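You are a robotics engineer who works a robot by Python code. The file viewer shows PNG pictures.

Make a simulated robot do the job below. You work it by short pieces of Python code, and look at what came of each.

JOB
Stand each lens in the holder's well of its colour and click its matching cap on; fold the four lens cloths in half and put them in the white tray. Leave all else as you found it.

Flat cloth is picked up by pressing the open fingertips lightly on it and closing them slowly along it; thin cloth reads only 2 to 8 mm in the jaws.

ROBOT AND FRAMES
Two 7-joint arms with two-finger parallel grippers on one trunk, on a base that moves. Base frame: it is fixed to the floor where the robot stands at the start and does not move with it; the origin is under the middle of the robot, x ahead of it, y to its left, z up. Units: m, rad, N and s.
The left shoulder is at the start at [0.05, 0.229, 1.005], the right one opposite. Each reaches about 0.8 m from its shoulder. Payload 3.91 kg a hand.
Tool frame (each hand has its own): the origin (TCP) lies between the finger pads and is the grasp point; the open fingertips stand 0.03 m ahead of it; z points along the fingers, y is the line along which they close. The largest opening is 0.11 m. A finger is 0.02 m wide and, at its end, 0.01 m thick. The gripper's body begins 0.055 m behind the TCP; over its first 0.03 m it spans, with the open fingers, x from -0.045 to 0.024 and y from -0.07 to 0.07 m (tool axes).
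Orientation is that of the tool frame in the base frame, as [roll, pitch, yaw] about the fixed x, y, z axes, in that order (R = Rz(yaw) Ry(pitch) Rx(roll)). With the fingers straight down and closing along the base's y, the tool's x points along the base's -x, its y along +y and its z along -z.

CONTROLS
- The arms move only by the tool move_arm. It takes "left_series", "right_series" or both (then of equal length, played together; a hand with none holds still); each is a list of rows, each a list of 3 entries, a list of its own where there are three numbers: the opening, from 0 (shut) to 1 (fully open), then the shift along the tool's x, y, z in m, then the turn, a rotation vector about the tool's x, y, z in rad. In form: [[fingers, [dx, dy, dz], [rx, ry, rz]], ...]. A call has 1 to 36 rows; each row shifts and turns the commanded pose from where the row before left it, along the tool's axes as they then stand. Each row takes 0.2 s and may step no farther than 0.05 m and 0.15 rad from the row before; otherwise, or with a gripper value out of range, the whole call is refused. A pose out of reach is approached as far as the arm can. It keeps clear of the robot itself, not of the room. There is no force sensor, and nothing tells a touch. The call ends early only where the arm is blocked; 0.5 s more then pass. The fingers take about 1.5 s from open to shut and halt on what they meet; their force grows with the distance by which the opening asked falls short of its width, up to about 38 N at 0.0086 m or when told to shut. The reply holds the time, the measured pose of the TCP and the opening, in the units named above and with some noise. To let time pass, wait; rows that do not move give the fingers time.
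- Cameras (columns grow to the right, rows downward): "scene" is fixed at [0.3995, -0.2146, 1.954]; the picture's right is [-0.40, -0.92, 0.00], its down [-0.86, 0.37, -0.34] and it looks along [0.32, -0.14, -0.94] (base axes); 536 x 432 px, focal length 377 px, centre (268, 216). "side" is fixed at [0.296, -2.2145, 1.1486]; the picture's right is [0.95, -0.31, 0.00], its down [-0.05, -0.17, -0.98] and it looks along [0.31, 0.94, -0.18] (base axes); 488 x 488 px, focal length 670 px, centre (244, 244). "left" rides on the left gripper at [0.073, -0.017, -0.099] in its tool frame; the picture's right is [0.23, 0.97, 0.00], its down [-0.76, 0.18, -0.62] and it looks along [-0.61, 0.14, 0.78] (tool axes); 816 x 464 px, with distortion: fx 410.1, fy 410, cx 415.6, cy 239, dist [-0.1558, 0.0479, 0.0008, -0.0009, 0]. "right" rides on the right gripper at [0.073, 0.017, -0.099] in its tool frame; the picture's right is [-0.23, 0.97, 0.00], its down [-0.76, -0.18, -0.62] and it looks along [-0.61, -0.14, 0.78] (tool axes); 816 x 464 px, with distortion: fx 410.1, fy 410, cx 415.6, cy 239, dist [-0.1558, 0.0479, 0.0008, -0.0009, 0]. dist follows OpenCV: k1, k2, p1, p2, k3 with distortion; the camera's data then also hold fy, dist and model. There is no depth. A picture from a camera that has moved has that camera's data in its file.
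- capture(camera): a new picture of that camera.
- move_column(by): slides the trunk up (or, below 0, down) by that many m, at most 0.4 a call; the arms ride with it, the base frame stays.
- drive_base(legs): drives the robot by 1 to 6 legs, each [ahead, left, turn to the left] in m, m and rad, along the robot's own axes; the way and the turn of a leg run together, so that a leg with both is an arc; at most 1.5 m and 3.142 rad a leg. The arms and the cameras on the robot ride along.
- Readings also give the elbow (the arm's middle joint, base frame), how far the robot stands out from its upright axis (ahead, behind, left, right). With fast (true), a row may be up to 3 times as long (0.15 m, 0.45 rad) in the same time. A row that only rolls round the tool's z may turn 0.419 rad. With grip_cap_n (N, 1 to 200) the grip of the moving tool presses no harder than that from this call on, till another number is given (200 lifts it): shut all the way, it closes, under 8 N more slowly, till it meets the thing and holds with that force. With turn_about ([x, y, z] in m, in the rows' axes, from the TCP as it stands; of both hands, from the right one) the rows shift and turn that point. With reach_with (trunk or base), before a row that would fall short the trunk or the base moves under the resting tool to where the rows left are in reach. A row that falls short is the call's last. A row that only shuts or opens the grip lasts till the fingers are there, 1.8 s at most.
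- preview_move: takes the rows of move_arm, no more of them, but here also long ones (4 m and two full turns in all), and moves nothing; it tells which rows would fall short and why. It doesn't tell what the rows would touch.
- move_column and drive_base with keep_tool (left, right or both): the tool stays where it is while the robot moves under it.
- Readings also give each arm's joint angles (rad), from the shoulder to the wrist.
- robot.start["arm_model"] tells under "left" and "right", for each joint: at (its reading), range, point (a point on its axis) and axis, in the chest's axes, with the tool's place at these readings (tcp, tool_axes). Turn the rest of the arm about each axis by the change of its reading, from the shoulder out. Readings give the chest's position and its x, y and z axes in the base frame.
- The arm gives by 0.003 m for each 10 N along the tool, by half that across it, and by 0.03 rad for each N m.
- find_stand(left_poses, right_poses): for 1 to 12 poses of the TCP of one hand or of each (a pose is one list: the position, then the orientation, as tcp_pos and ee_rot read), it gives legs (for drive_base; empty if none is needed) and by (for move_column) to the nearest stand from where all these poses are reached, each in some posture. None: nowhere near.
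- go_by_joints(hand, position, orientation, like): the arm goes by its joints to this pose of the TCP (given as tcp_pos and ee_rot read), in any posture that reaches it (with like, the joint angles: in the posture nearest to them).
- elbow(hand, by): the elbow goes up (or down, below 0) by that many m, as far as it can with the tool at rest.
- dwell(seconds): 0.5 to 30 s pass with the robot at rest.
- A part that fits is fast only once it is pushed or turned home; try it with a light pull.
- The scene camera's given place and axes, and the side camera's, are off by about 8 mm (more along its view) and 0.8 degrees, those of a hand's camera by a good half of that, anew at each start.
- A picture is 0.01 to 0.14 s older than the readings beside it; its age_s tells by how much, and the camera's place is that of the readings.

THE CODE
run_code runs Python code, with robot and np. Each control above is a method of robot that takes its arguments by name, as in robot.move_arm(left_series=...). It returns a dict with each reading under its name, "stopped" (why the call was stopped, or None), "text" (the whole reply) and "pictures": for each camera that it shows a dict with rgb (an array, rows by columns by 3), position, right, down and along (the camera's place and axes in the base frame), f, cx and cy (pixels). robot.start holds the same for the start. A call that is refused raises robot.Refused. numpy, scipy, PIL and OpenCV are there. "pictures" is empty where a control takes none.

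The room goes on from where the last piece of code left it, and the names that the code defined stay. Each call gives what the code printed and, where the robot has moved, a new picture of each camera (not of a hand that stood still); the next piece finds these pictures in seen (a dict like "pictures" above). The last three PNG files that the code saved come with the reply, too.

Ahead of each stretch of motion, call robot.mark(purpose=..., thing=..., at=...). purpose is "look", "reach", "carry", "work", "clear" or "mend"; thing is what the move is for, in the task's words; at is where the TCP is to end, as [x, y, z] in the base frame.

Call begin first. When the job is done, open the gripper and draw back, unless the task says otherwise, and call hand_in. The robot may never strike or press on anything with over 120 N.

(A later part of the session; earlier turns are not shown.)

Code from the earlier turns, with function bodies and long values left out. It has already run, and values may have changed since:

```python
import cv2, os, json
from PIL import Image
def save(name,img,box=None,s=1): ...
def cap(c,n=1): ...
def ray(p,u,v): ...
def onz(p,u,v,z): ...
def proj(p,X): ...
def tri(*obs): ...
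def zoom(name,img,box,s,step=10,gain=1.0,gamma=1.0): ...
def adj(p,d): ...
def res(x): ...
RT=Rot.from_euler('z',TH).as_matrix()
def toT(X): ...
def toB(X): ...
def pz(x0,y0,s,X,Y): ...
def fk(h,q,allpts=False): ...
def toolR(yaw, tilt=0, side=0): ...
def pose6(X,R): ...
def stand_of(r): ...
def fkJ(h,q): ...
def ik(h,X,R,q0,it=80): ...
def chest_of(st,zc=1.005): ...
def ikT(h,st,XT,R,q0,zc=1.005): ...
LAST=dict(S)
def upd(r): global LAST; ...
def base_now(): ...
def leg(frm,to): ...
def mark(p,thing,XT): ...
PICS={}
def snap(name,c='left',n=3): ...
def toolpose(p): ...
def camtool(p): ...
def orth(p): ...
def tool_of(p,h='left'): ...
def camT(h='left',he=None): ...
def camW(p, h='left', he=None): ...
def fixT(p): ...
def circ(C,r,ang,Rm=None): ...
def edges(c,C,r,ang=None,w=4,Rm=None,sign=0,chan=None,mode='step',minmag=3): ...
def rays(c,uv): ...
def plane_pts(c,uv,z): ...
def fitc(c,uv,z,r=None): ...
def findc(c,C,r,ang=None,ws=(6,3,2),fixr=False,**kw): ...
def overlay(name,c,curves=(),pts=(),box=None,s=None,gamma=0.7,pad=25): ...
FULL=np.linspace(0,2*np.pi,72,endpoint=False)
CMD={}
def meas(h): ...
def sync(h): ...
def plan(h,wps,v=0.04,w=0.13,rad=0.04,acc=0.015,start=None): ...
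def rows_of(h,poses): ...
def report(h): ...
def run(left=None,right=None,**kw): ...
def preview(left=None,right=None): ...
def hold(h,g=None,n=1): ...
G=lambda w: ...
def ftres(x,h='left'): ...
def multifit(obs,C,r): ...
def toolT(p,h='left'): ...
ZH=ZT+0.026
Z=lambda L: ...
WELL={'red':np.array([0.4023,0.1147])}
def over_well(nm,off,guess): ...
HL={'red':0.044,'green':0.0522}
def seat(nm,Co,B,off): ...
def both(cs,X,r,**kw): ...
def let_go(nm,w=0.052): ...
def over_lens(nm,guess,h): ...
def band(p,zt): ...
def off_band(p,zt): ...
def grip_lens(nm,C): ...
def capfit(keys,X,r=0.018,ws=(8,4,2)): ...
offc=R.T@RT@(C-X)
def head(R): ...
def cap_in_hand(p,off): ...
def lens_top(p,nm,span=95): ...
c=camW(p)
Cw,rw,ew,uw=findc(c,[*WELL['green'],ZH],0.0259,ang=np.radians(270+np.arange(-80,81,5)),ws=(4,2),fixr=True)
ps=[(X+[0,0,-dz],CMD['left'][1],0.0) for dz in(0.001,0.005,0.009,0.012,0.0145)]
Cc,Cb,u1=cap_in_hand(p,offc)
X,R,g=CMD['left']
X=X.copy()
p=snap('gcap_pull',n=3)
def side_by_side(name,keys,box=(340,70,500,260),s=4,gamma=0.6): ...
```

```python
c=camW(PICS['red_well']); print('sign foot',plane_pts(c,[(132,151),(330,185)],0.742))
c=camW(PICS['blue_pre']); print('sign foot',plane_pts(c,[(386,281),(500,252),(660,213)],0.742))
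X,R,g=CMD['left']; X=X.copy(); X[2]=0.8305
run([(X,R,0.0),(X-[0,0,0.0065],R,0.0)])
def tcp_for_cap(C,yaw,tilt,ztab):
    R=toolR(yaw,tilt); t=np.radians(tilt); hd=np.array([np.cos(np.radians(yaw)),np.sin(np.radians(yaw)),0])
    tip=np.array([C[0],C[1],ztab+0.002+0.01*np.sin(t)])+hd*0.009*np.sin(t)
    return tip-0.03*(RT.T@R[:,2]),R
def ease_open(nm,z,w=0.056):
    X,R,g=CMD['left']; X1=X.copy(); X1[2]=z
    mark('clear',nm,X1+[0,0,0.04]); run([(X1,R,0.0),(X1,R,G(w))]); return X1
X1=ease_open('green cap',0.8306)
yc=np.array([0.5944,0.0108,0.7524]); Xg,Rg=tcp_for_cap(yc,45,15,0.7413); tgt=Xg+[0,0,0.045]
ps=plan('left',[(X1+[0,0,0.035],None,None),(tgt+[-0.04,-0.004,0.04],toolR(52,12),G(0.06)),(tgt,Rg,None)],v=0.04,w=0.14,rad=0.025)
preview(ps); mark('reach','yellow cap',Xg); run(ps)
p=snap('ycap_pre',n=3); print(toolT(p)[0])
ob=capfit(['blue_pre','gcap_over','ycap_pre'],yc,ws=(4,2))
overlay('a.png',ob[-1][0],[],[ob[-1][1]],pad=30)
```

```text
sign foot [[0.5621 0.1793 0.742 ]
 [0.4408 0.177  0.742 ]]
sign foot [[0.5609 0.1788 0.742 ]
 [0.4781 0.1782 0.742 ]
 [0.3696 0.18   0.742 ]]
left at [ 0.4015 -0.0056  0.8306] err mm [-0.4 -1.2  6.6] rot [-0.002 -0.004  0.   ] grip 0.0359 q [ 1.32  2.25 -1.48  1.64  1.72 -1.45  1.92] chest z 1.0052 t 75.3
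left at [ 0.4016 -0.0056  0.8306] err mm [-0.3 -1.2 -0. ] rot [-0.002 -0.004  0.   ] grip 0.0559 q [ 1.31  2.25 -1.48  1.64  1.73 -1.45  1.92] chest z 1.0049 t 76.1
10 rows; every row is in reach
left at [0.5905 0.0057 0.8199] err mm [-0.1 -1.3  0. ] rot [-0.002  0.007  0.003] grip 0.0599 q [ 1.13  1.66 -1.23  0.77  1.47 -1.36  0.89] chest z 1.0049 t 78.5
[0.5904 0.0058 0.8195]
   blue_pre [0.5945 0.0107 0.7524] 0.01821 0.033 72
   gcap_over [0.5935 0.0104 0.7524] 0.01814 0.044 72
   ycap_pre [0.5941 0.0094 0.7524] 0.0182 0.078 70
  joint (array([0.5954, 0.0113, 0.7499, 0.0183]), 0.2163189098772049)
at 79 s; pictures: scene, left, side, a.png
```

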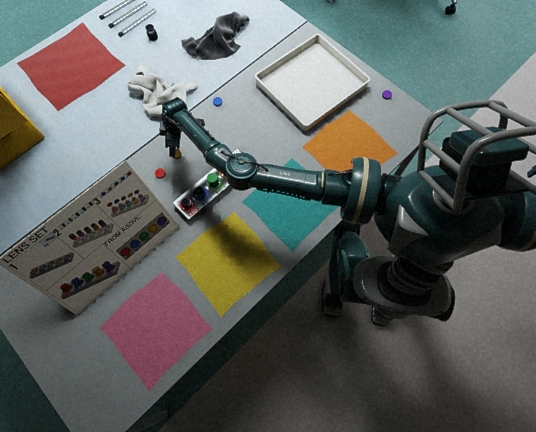

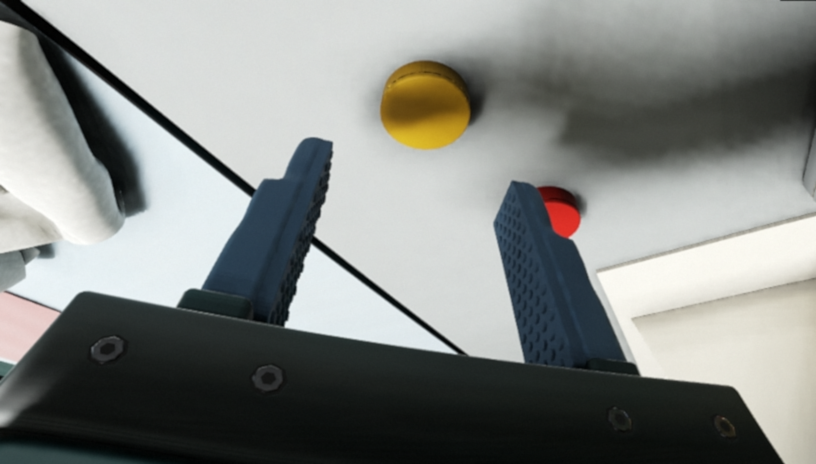

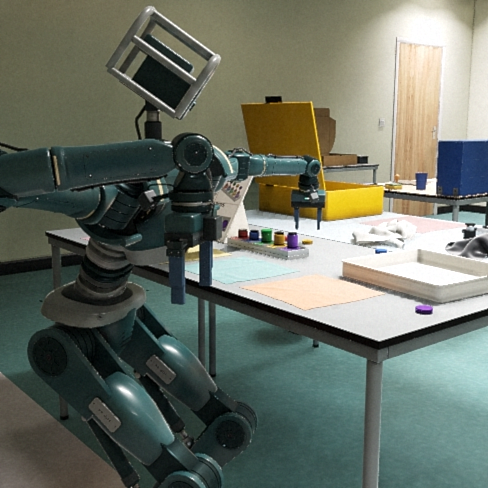

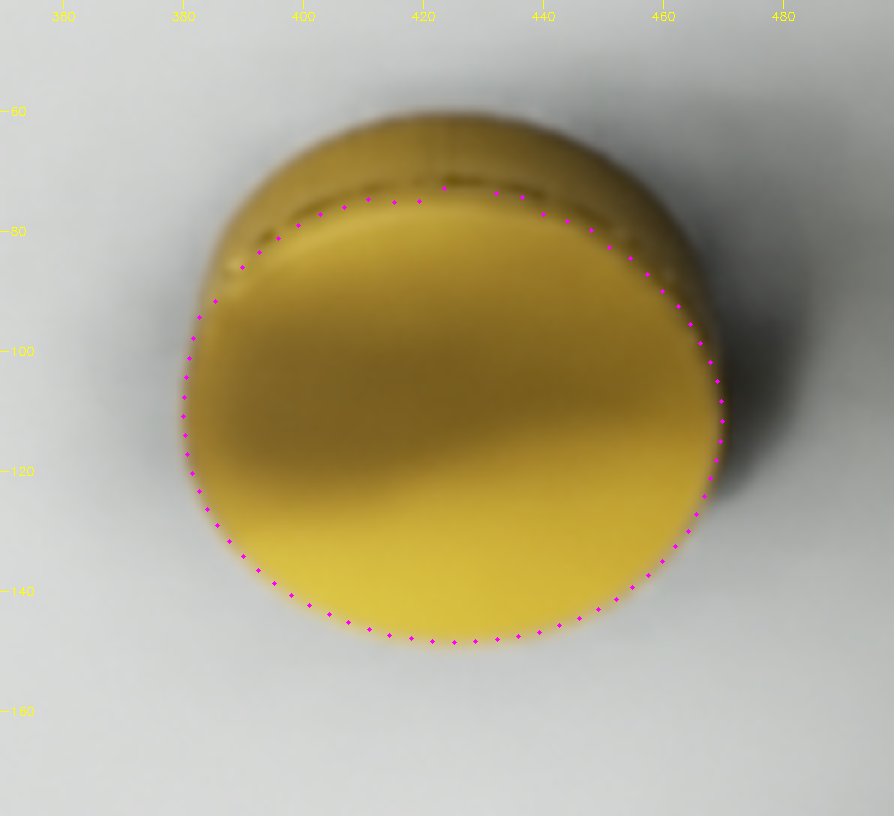

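```python
def grip_cap(nm,Xg,C):
    ps=plan('left',[(Xg,None,G(0.052))],v=0.02,acc=0.01)
    run(ps+[(ps[-1][0],ps[-1][1],0.0)],grip_cap_n=36)
    p=snap(nm+'_grip',n=3); c=camW(p); X,R=toolT(p); y=head(R)
    Cc,Cb,u=cap_in_hand(p,R.T@RT@(C-X)); overlay('b.png',c,[],[u],pad=30,gamma=0.6)
    off=R.T@RT@(Cc-X); print('off',off); return off
offc=grip_cap('ycap',Xg+[0,-0.0002,0],np.array([0.5941,0.0094,0.7524]))
assert 0.034<LAST['left_grip_width']<0.038
def tcp_over(nm,R,off,h):
    return np.array([*WELL[nm],0.753+HL[nm]+0.0112+h])-RT.T@R@off
X0=CMD['left'][0]; Rp=toolR(85,15); tgt=tcp_over('yellow',Rp,offc,0.04)
ps=plan('left',[(X0+[-0.015,-0.006,0.09],toolR(49,15),None),(tgt+[0.04,0.01,0.004],toolR(78,15),None),(tgt,Rp,None)],v=0.045,w=0.14,rad=0.05)
preview(ps); mark('carry','yellow cap',tgt-[0,0,0.047]); run(ps)
p=snap('ycap_over',n=4); print(toolT(p)[0])
Cc,Cb,u1=cap_in_hand(p,offc); Cl,Ck,u2=lens_top(p,'yellow',span=110)
print('lens - cap mm',((Cl-Cb)*1000).round(2),((Cl-Cc)*1000).round(2))
overlay('a.png',camW(p),[],[u1,u2],pad=20,gamma=0.6)
```

```text
left at [0.5905 0.006  0.775 ] err mm [-0.1 -0.8  0.1] rot [ 0.001  0.001 -0.002] grip 0.035 q [ 1.05  1.64 -1.36  0.76  1.61 -1.22  0.9 ] chest z 1.0049 t 80.7
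cap top [0.594  0.0086 0.7524] 0.049 34 free r 0.01819 rim [0.5942 0.0091 0.7412] 0.056
off [ 0.0016 -0.0006  0.0228]
9 rows; every row is in reach
left at [ 0.4004 -0.07    0.883 ] err mm [ 0.1 -1.1  0.4] rot [ 0.     0.002 -0.001] grip 0.035 q [ 1.21  2.12 -1.22  1.82  1.55 -1.72  2.16] chest z 1.0056 t 82.9
[ 0.4005 -0.0698  0.8826]
cap top [ 0.4017 -0.0655  0.8602] 0.339 39 free r 0.01776 rim [ 0.4013 -0.0656  0.849 ] 0.046
ring [ 0.401  -0.0649  0.769 ] 0.031 free r 0.02584 | collar [ 0.4008 -0.0639  0.803 ] 0.031 | glass [ 0.4007 -0.064   0.809 ] 0.089 45 free r 0.01156
lens - cap mm [ -0.52   1.55 -40.02] [ -1.     1.42 -51.22]
at 83 s; pictures: scene, left, side, b.png, a.png
```

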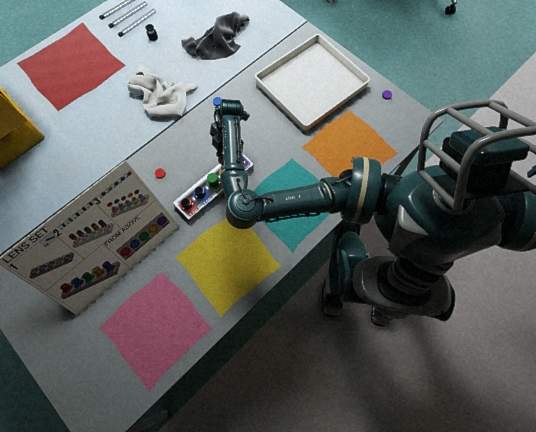

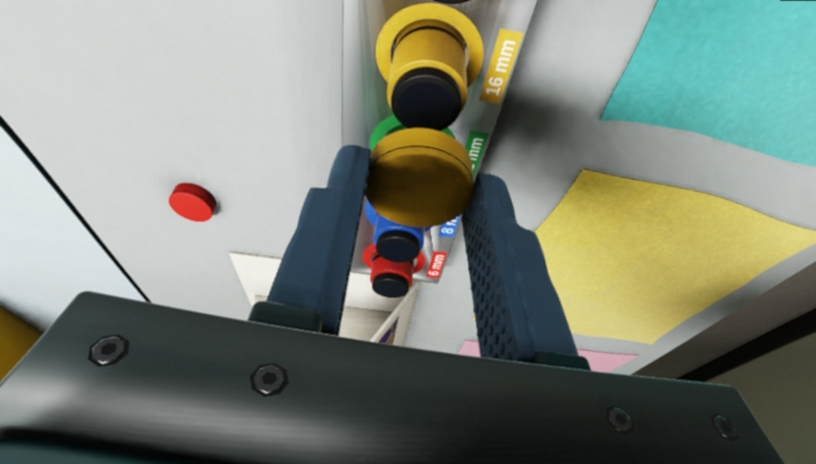

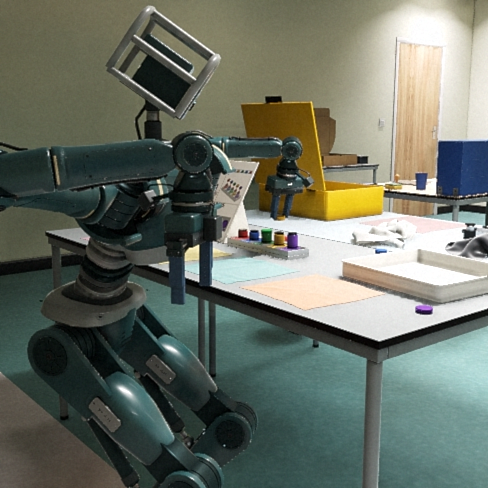

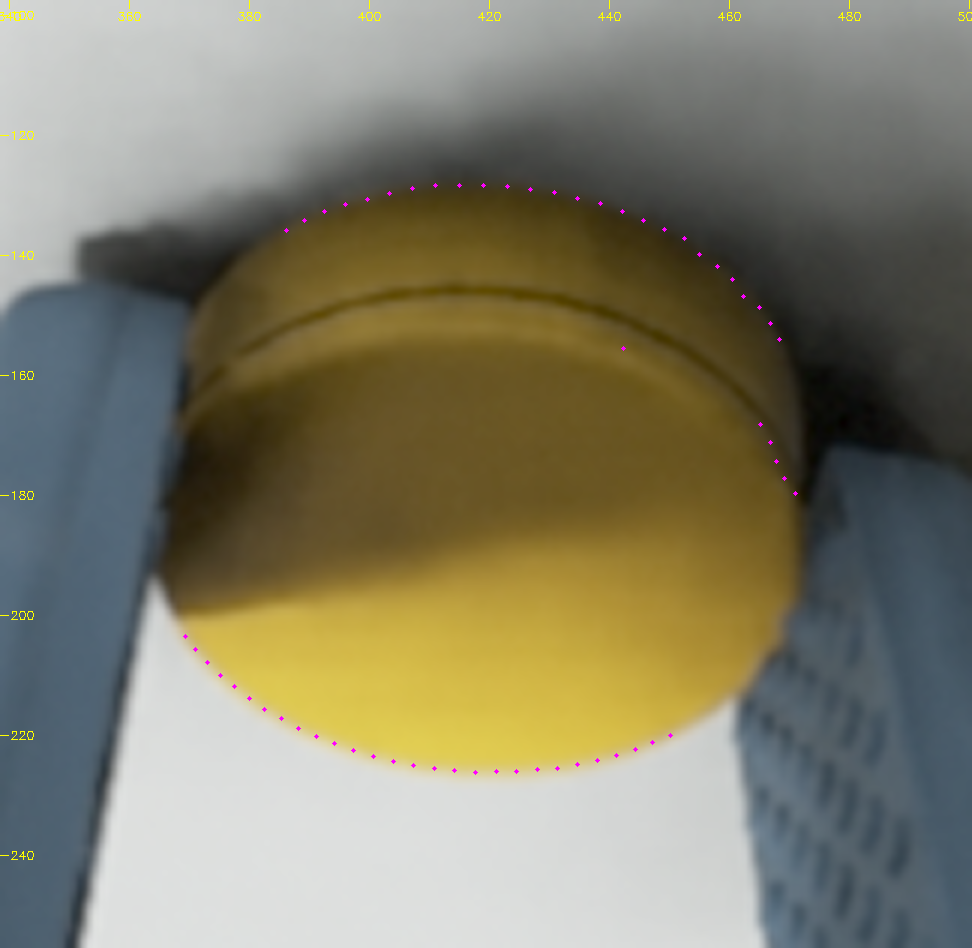

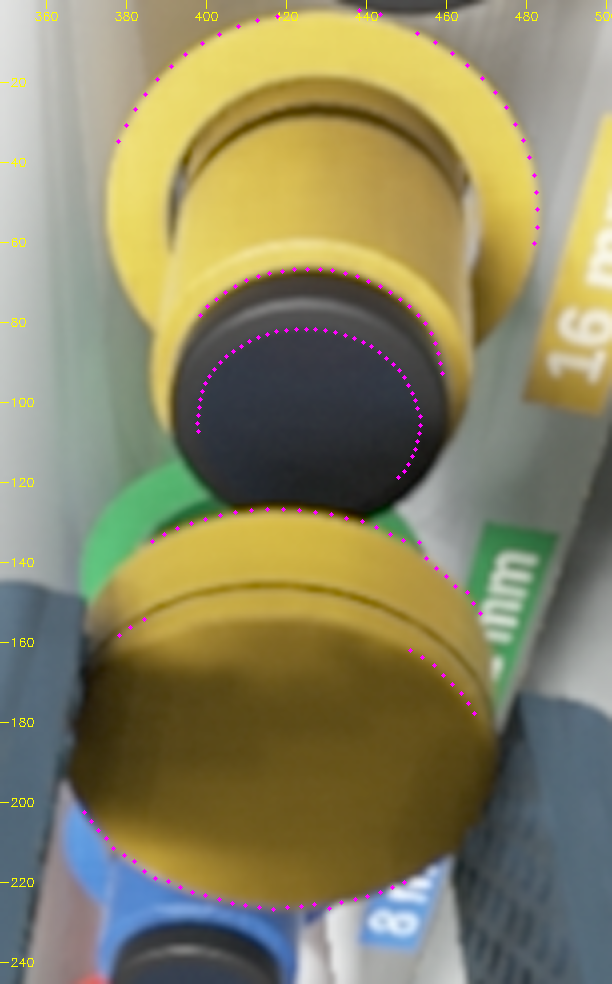

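```python
HL['yellow']=0.058; HL['purple']=0.064
Cl,Ck,u2=lens_top(PICS['ycap_over'],'yellow',span=110); d=Cl-Cb; print(d*1000)
assert np.abs(d[:2]).max()<0.002
def bandrow(k):
    col=PICS[k]['rgb'][60:135,414:423].mean((1,2)); return col
def press_cap(nm,key,d,extra=0.006):
    X,R,g=CMD['left']; Xm=toolT(PICS[key+'_over'])[0]
    Xh=X+[d[0],d[1],0]; Xh[2]=Xm[2]+d[2]-0.0073      # expected home height of the TCP
    mark('work',nm+' cap',Xh)
    ps=plan('left',[(Xh+[0,0,0.0095],None,None)],v=0.02,acc=0.01)
    ps+=[(Xh+[0,0,dz],R,0.0) for dz in(0.0065,0.003,-0.001,-0.004,-extra)]
    run(ps); p=snap(key+'_press',n=3); zc=toolT(p)[0][2]; print('stopped above expected home by mm',round((zc-Xh[2])*1000,1))
    return Xh,zc
def pull_cap(key,Xh,zc):
    X,R,g=CMD['left']; X=Xh.copy(); X[2]=zc
    run([(X,R,0.0),(X+[0,0,0.0055],R,0.0)]); snap(key+'_pull',n=3)
    side_by_side('a.png',[key+'_press',key+'_pull'],box=(340,40,500,250))
Xh,zc=press_cap('yellow','ycap',d)
if abs(zc-Xh[2])<0.002: pull_cap('ycap',Xh,zc)
```

```text
ring [ 0.401  -0.0649  0.769 ] 0.031 free r 0.02584 | collar [ 0.4009 -0.0651  0.805 ] 0.025 | glass [ 0.4008 -0.0652  0.811 ] 0.046 45 free r 0.01141
[ -0.4132   0.3416 -38.0225]
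left at [ 0.3997 -0.0705  0.8385] err mm [-0.2 -1.9  7.2] rot [ 0.003 -0.006 -0.001] grip 0.035 q [ 1.22  2.11 -1.36  1.84  1.5  -1.59  2.2 ] chest z 1.0048 t 85.0
stopped above expected home by mm 0.8
left at [ 0.3996 -0.0694  0.8431] err mm [-0.2 -0.8 -0.5] rot [-0.002 -0.    -0.001] grip 0.035 q [ 1.22  2.12 -1.34  1.84  1.52 -1.6   2.19] chest z 1.0045 t 86.0
at 86 s; pictures: scene, left, side, a.png
```

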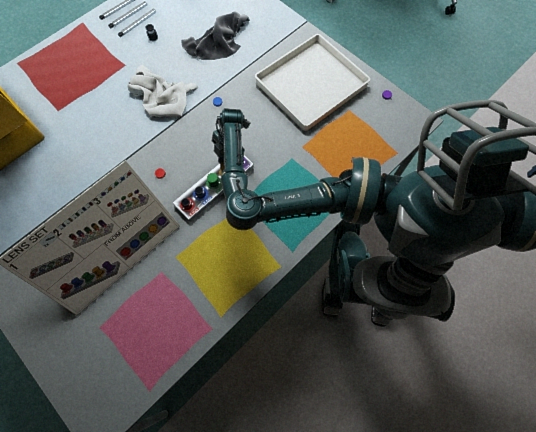

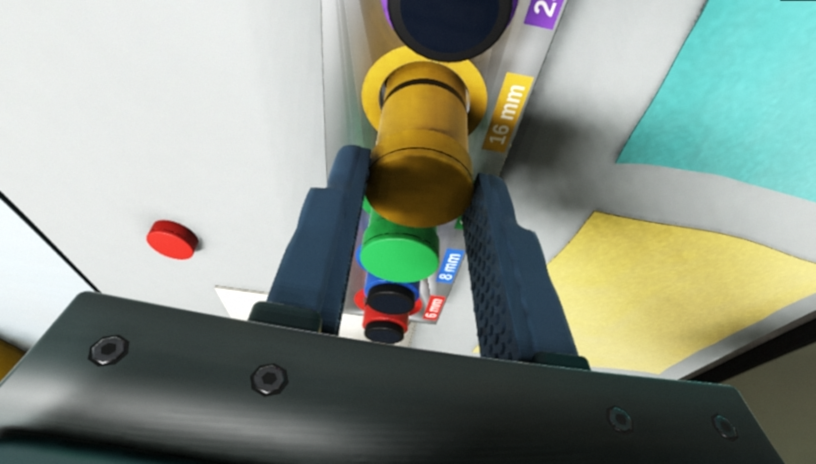

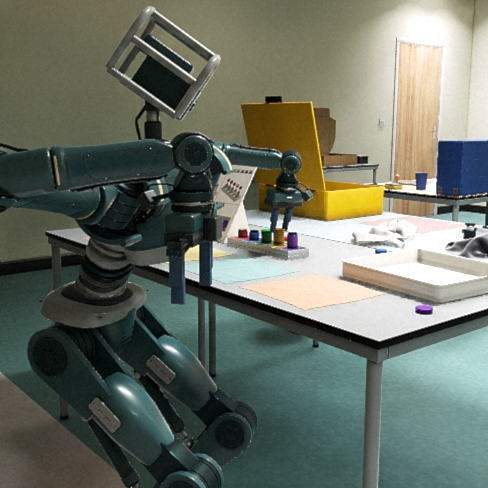

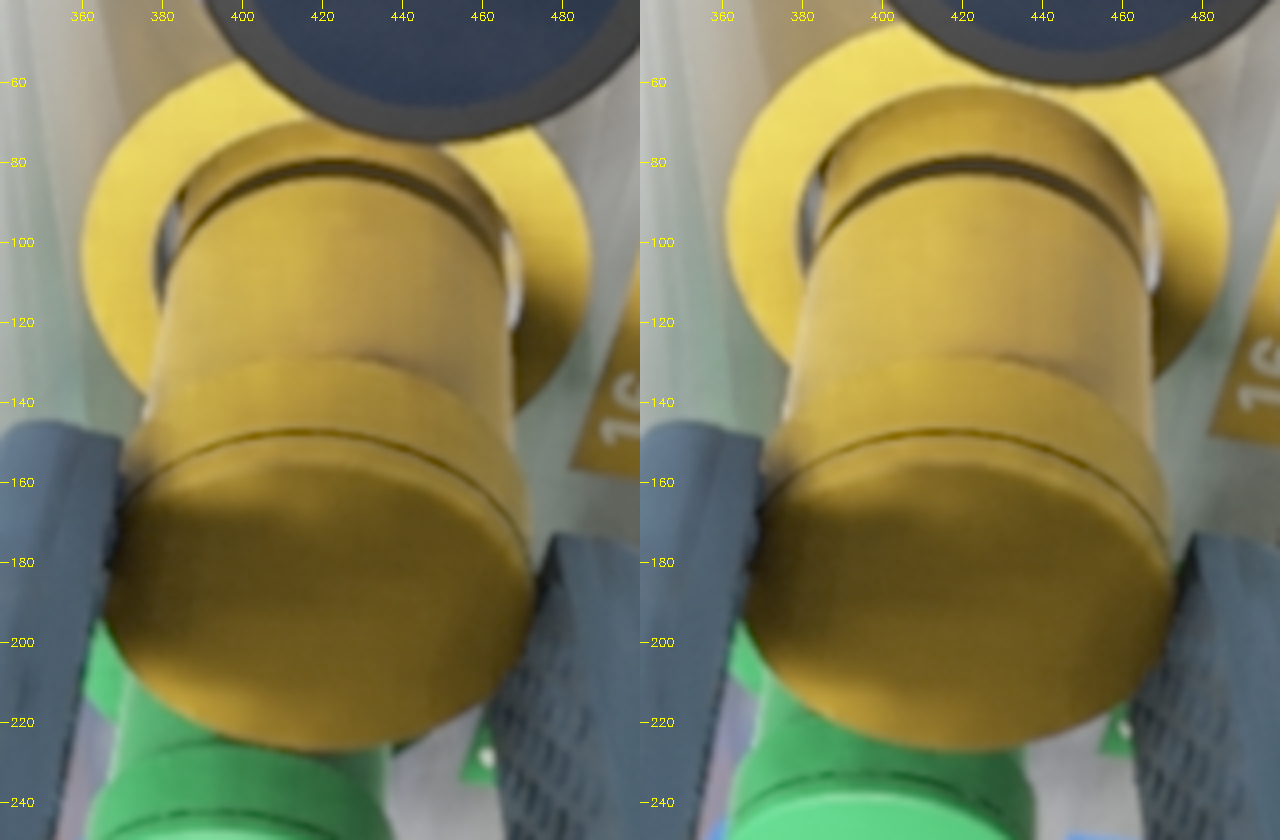

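```python
def set_down(nm,Xh,zc):
    X,R,g=CMD['left']; X1=Xh.copy(); X1[2]=zc
    run([(X1+[0,0,0.001],R,0.0),(X1-[0,0,0.001],R,0.0)]); CM=CMD['left']
    mark('clear',nm+' cap',X1+[0,0,0.04]); run([(X1,R,G(0.056))]); return X1
X1=set_down('yellow',Xh,zc)
rc=np.array([0.5739,0.102,0.7522]); Xg,Rg=tcp_for_cap(rc,50,20,0.7411); tgt=Xg+[0,0,0.045]
ps=plan('left',[(X1+[0,-0.004,0.04],None,None),(tgt+[-0.035,-0.035,0.04],toolR(55,19),G(0.06)),(tgt,Rg,None)],v=0.045,w=0.14,rad=0.025)
preview(ps); mark('reach','red cap',Xg); run(ps)
p=snap('rcap_pre',n=3); print(toolT(p)[0])
ob=capfit(['blue_well','rcap_pre'],rc,ws=(4,2))
overlay('a.png',ob[-1][0],[],[ob[-1][1]],pad=30)
```

```text
left at [ 0.3994 -0.0694  0.8387] err mm [-0.4 -0.8  1.6] rot [-0.001 -0.001 -0.002] grip 0.035 q [ 1.22  2.12 -1.35  1.84  1.51 -1.59  2.19] chest z 1.0046 t 86.7
left at [ 0.3995 -0.0695  0.8385] err mm [-0.3 -0.9  0.4] rot [-0.001 -0.001 -0.002] grip 0.0562 q [ 1.21  2.11 -1.35  1.84  1.51 -1.59  2.19] chest z 1.0045 t 87.5
9 rows; every row is in reach
left at [0.5695 0.0959 0.8203] err mm [ 0.2 -0.6  0.6] rot [0.    0.    0.001] grip 0.0601 q [ 1.23  1.79 -1.46  0.76  1.52 -1.24  0.85] chest z 1.0048 t 89.7
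[0.5694 0.0962 0.8199]
   blue_well [0.574  0.1021 0.7522] 0.01804 0.054 71
   rcap_pre [0.5738 0.1011 0.7522] 0.01796 0.06 68
  joint (array([0.574 , 0.102 , 0.7522, 0.018 ]), 0.1979014122105438)
at 90 s; pictures: scene, left, side, a.png
```

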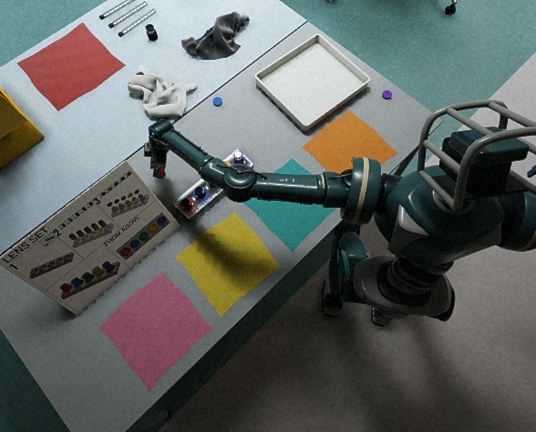

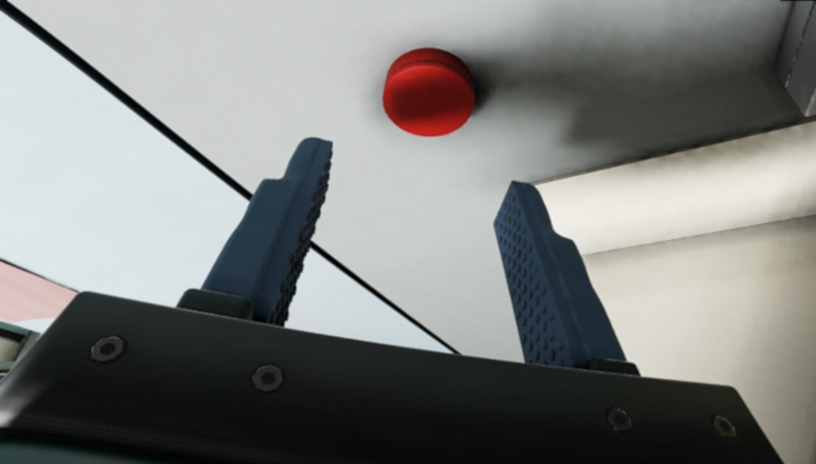

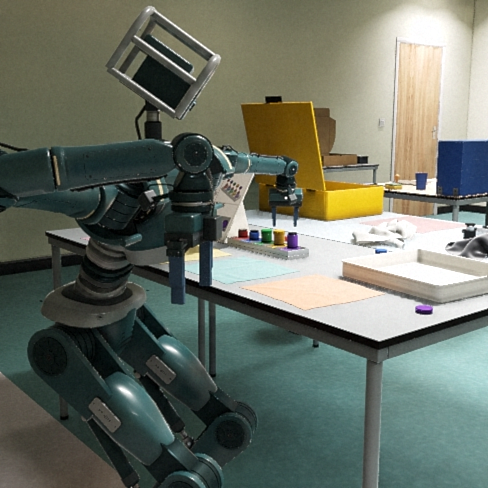

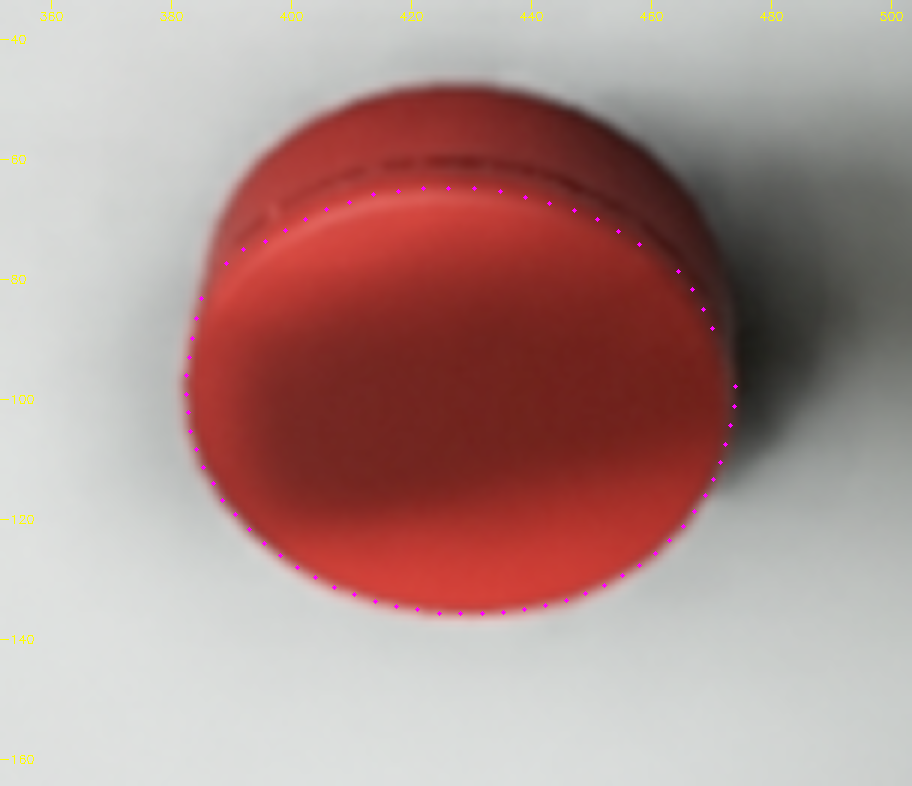

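```python
offc=grip_cap('rcap',Xg+[0,0,-0.0006],np.array([0.574,0.1014,0.7517]))
assert 0.034<LAST['left_grip_width']<0.038
X0=CMD['left'][0]; Rp=toolR(86,20); tgt=tcp_over('red',Rp,offc,0.035)
ps=plan('left',[(X0+[-0.015,-0.006,0.08],toolR(55,20),None),(tgt+[0.04,-0.004,0.004],toolR(82,20),None),(tgt,Rp,None)],v=0.045,w=0.14,rad=0.05)
preview(ps); mark('carry','red cap',tgt-[0,0,0.042]); run(ps)
p=snap('rcap_over',n=4); print(toolT(p)[0])
Cc,Cb,u1=cap_in_hand(p,offc); Cl,Ck,u2=lens_top(p,'red',span=130)
print('lens - cap mm',((Cl-Cb)*1000).round(2),((Cl-Cc)*1000).round(2))
overlay('a.png',camW(p),[],[u1,u2],pad=20,gamma=0.6)
```

```text
left at [0.5692 0.0953 0.7745] err mm [-0.1 -1.2  0.4] rot [ 0.002 -0.004  0.   ] grip 0.0359 q [ 1.23  1.76 -1.66  0.74  1.66 -1.09  0.87] chest z 1.0048 t 91.9
cap top [0.5744 0.1003 0.7517] 0.071 41 free r 0.01813 rim [0.5744 0.1007 0.7405] 0.063
off [ 0.0011 -0.0007  0.0234]
9 rows; every row is in reach
left at [0.4006 0.1063 0.8653] err mm [-0.5 -1.5 -0.2] rot [-0.005 -0.    -0.003] grip 0.0359 q [ 1.23  2.31 -1.44  1.54  1.46 -1.5   1.72] chest z 1.0055 t 94.1
[0.4007 0.1065 0.8651]
cap top [0.4016 0.1129 0.8427] 0.091 35 free r 0.01788 rim [0.4015 0.1137 0.8315] 0.04
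ring [0.402  0.1142 0.769 ] 0.103 free r 0.02561 | collar [0.4022 0.1141 0.791 ] 0.062 | glass [0.4022 0.114  0.797 ] 0.071 53 free r 0.01131
lens - cap mm [  0.77   0.26 -34.48] [  0.64   1.08 -45.68]
at 94 s; pictures: scene, left, side, b.png, a.png
```

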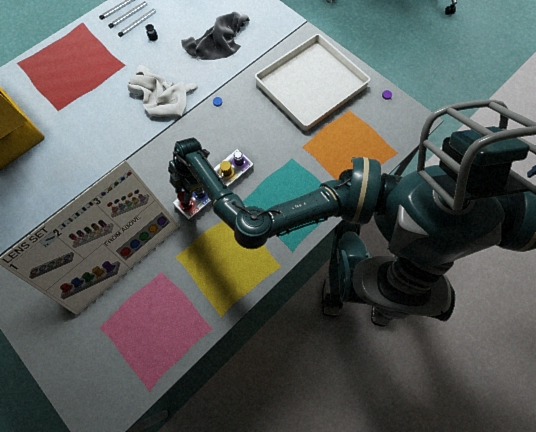

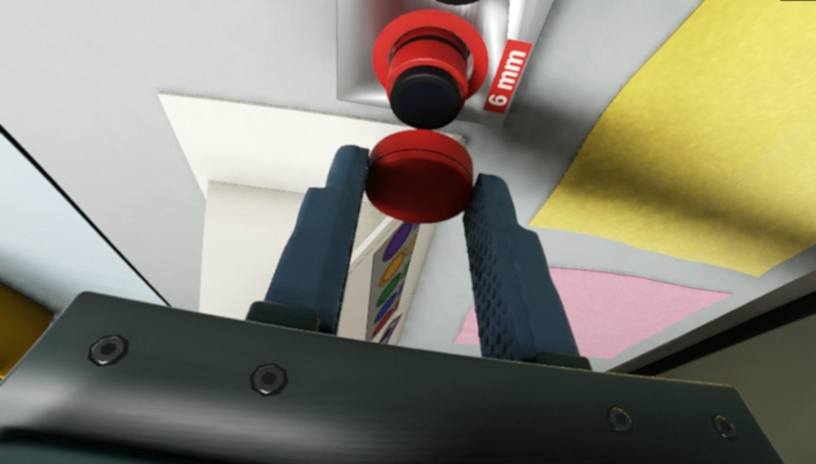

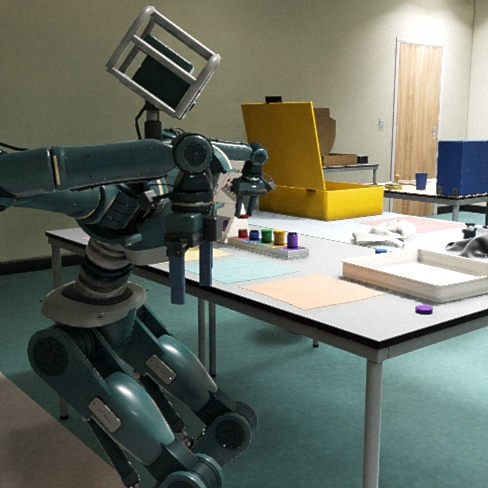

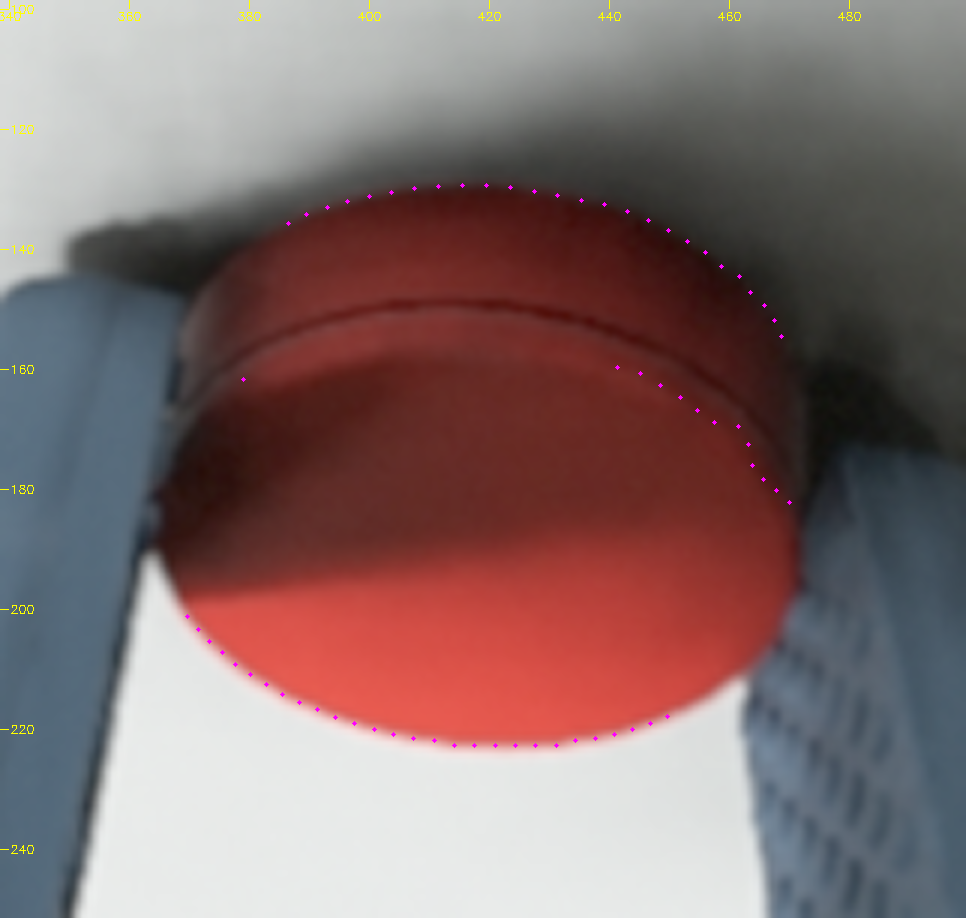

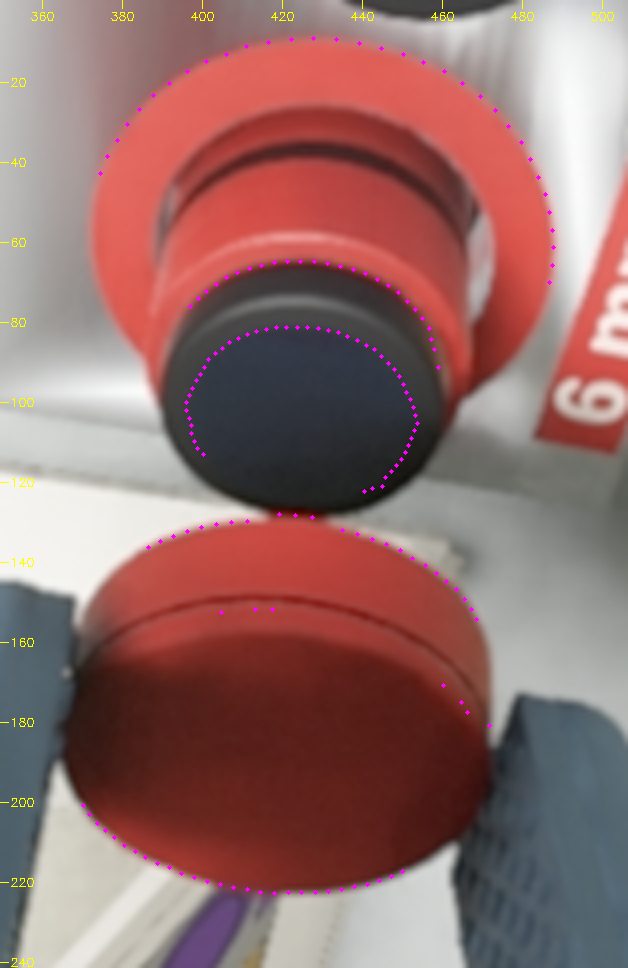

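```python
d=Cl-Cb; d[:2]=[0.0007,0.0007]
Xh,zc=press_cap('red','rcap',d)
if abs(zc-Xh[2])<0.002: pull_cap('rcap',Xh,zc)
```

```text
left at [0.4008 0.1072 0.8233] err mm [-1.1 -1.3  6. ] rot [ 0.007 -0.006 -0.003] grip 0.0359 q [ 1.26  2.29 -1.57  1.55  1.43 -1.4   1.77] chest z 1.0056 t 95.9
stopped above expected home by mm 0.0
left at [0.4013 0.1075 0.8293] err mm [-0.5 -0.9  0.5] rot [-0.    -0.003 -0.004] grip 0.0359 q [ 1.25  2.29 -1.55  1.54  1.44 -1.41  1.75] chest z 1.0052 t 96.7
at 97 s; pictures: scene, left, side, a.png
```

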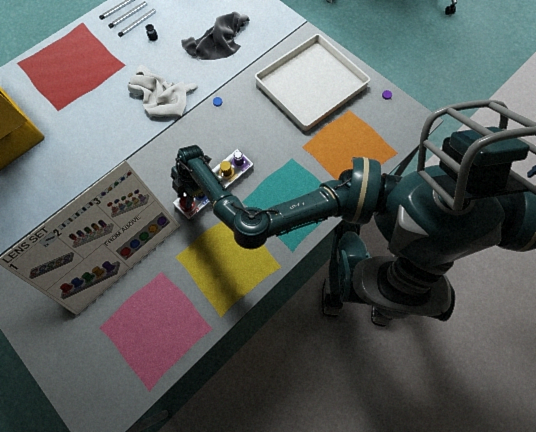

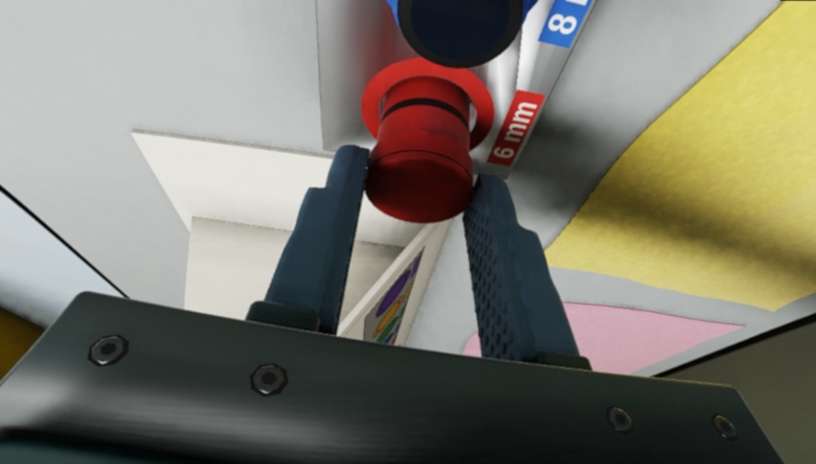

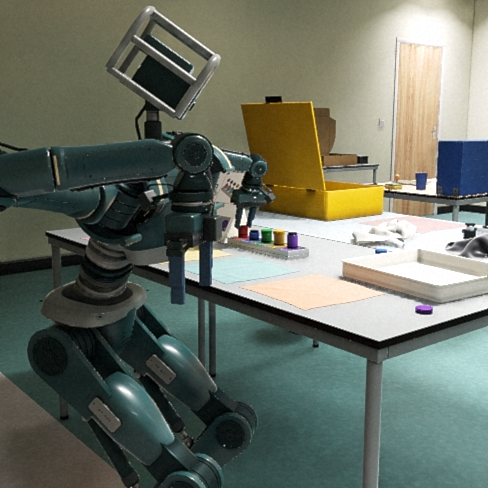

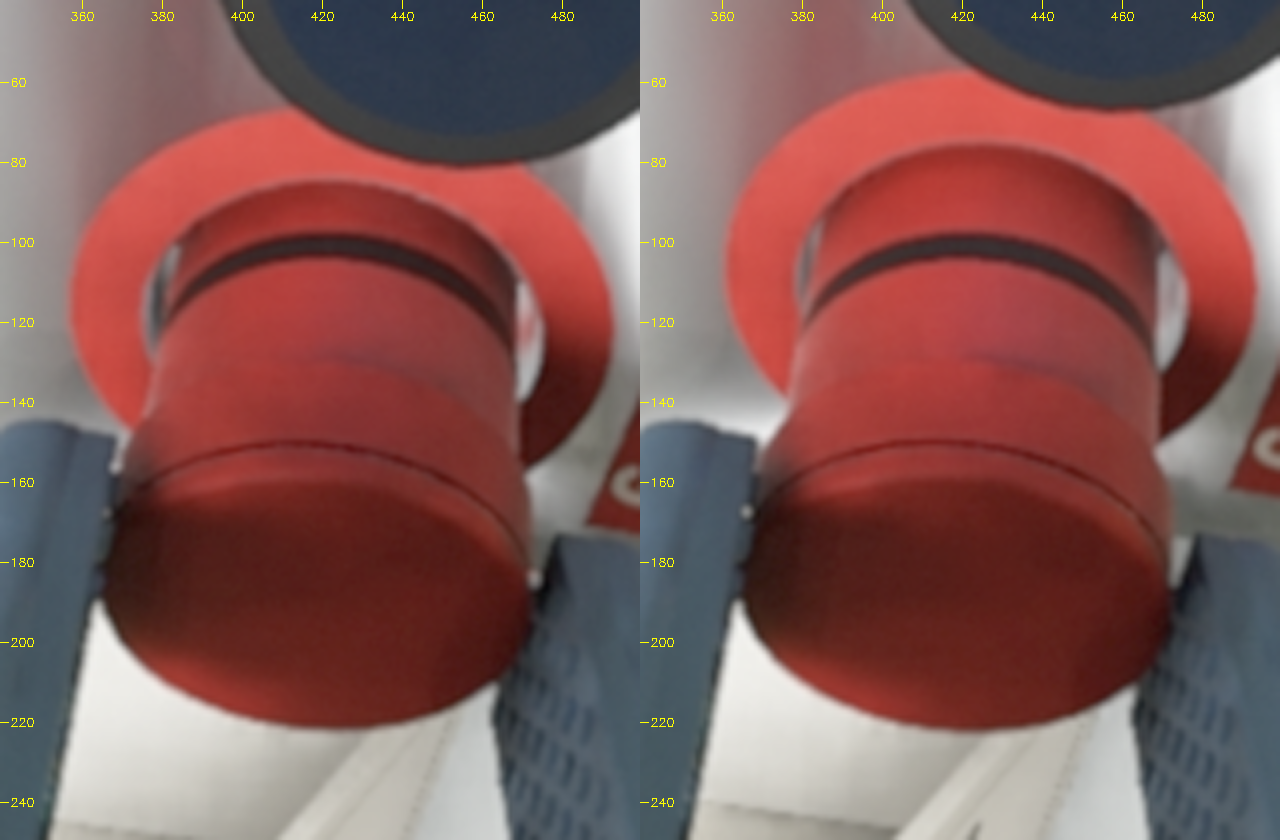

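```python
X1=set_down('red',Xh,zc)
bc=np.array([0.6605,-0.248,0.7522]); Xg,Rg=tcp_for_cap(bc,15,22,0.7411); tgt=Xg+[0,0,0.045]
ps=plan('left',[(X1+[0.002,-0.008,0.055],None,None),([0.52,-0.04,0.88],toolR(58,21),G(0.06)),(tgt+[-0.025,0.035,0.035],toolR(22,22),None),(tgt,Rg,None)],v=0.048,w=0.14,rad=0.04)
preview(ps); mark('reach','blue cap',Xg); run(ps)
p=snap('bcap_pre',n=3); print(toolT(p)[0])
ob=capfit(['bcap_pre'],bc,ws=(8,4,2))
overlay('a.png',ob[-1][0],[],[ob[-1][1]],pad=30)
```

```text
left at [0.4012 0.1077 0.8236] err mm [-0.6 -0.8  1.3] rot [ 0.002 -0.004 -0.002] grip 0.0359 q [ 1.26  2.29 -1.56  1.54  1.43 -1.4   1.76] chest z 1.0054 t 97.3
left at [0.4014 0.1075 0.8235] err mm [-0.4 -1.   0.2] rot [ 0.002 -0.004 -0.002] grip 0.0559 q [ 1.26  2.29 -1.56  1.55  1.43 -1.4   1.76] chest z 1.0054 t 98.0
14 rows; every row is in reach
left at [ 0.6523 -0.2514  0.8206] err mm [-0.6 -1.4  0.9] rot [ 0.001  0.    -0.002] grip 0.0599 q [ 1.23  1.19 -0.96  0.76  1.02 -1.39  0.74] chest z 1.0053 t 101.3
[ 0.6524 -0.2511  0.8201]
   bcap_pre [ 0.6616 -0.2498  0.7522] 0.01824 0.039 71
at 101 s; pictures: scene, left, side, a.png
```

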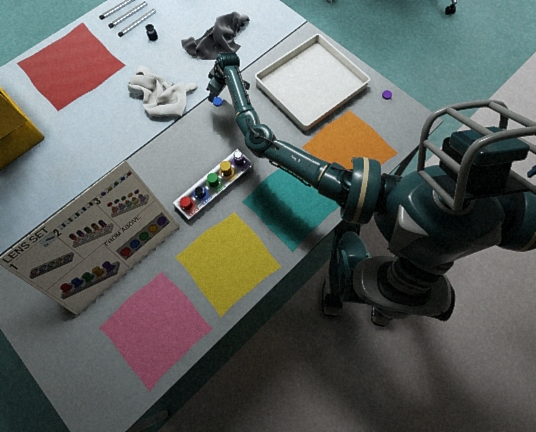

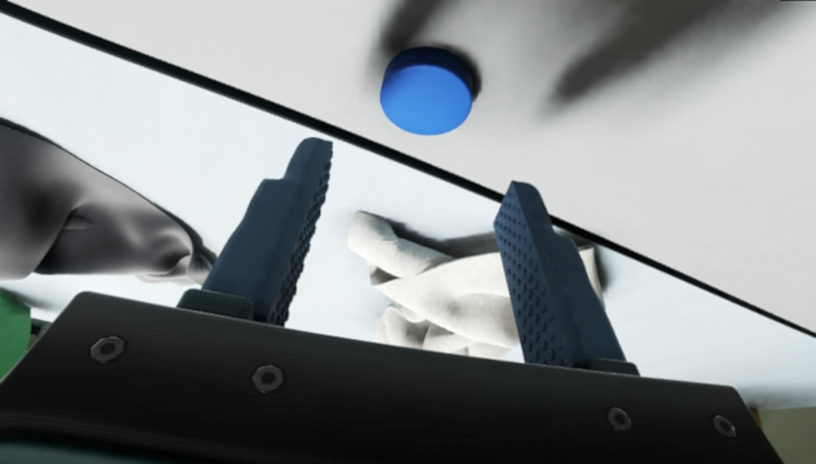

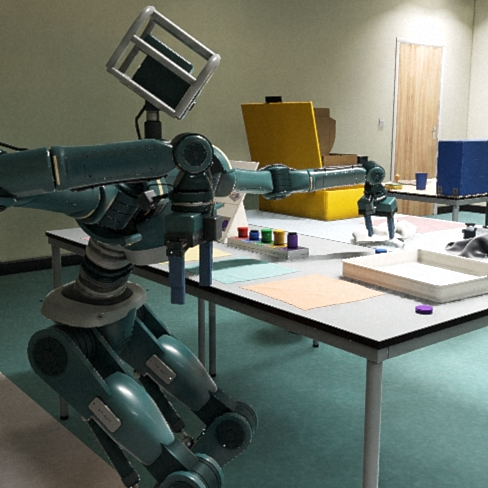

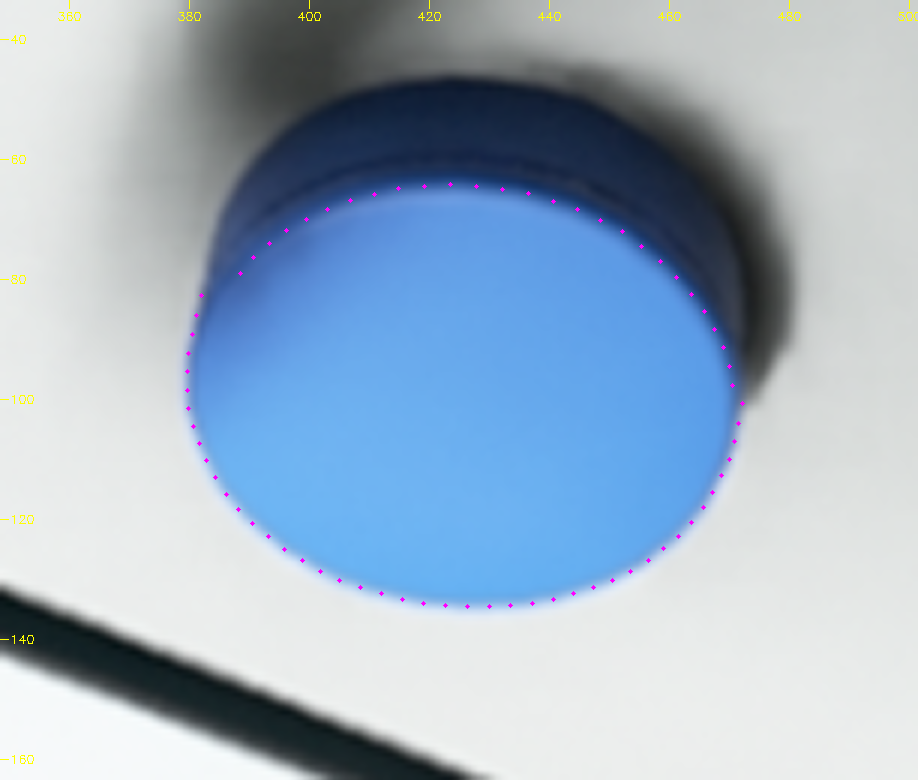

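```python
offc=grip_cap('bcap',Xg+[0.0015,-0.0008,-0.0005],np.array([0.6616,-0.2498,0.7524]))
assert 0.034<LAST['left_grip_width']<0.038
X0=CMD['left'][0]; Rp=toolR(86,22); tgt=tcp_over('blue',Rp,offc,0.035)+[0.0004,0.001,0]
ps=plan('left',[(X0+[-0.025,0.02,0.085],toolR(22,22),None),(tgt+[0.06,-0.025,0.008],toolR(76,22),None),(tgt,Rp,None)],v=0.048,w=0.14,rad=0.06)
preview(ps); mark('carry','blue cap',tgt-[0,0,0.042]); run(ps)
p=snap('bcap_over',n=4); print(toolT(p)[0])
Cc,Cb,u1=cap_in_hand(p,offc); Cl,Ck,u2=lens_top(p,'blue',span=130)
print('lens - cap mm',((Cl-Cb)*1000).round(2),((Cl-Cc)*1000).round(2))
overlay('a.png',camW(p),[],[u1,u2],pad=20,gamma=0.6)
```

```text
left at [ 0.6538 -0.2521  0.7745] err mm [-0.6 -1.2  0.3] rot [ 0.001  0.    -0.002] grip 0.0358 q [ 1.12  1.16 -0.96  0.71  1.05 -1.28  0.75] chest z 1.0053 t 103.2
cap top [ 0.662  -0.2501  0.7524] 0.139 55 free r 0.0183 rim [ 0.6614 -0.2501  0.7412] 0.063
off [ 0.0004 -0.0003  0.0235]
13 rows; every row is in reach
left at [0.401  0.0459 0.8693] err mm [-0.5 -1.6  0.1] rot [-0.005  0.001  0.004] grip 0.0358 q [ 1.16  2.27 -1.36  1.69  1.46 -1.56  1.92] chest z 1.0051 t 106.3
[0.4013 0.046  0.8693]
cap top [0.4012 0.0548 0.8472] 0.24 50 free r 0.01785 rim [0.4022 0.0535 0.836 ] 0.042
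ring [0.4019 0.0546 0.769 ] 0.055 free r 0.02566 | collar [0.4018 0.0548 0.795 ] 0.064 | glass [0.4018 0.0548 0.801 ] 0.077 49 free r 0.0114
lens - cap mm [ -0.41   1.3  -35.04] [  0.63  -0.08 -46.24]
at 106 s; pictures: scene, left, side, b.png, a.png
```

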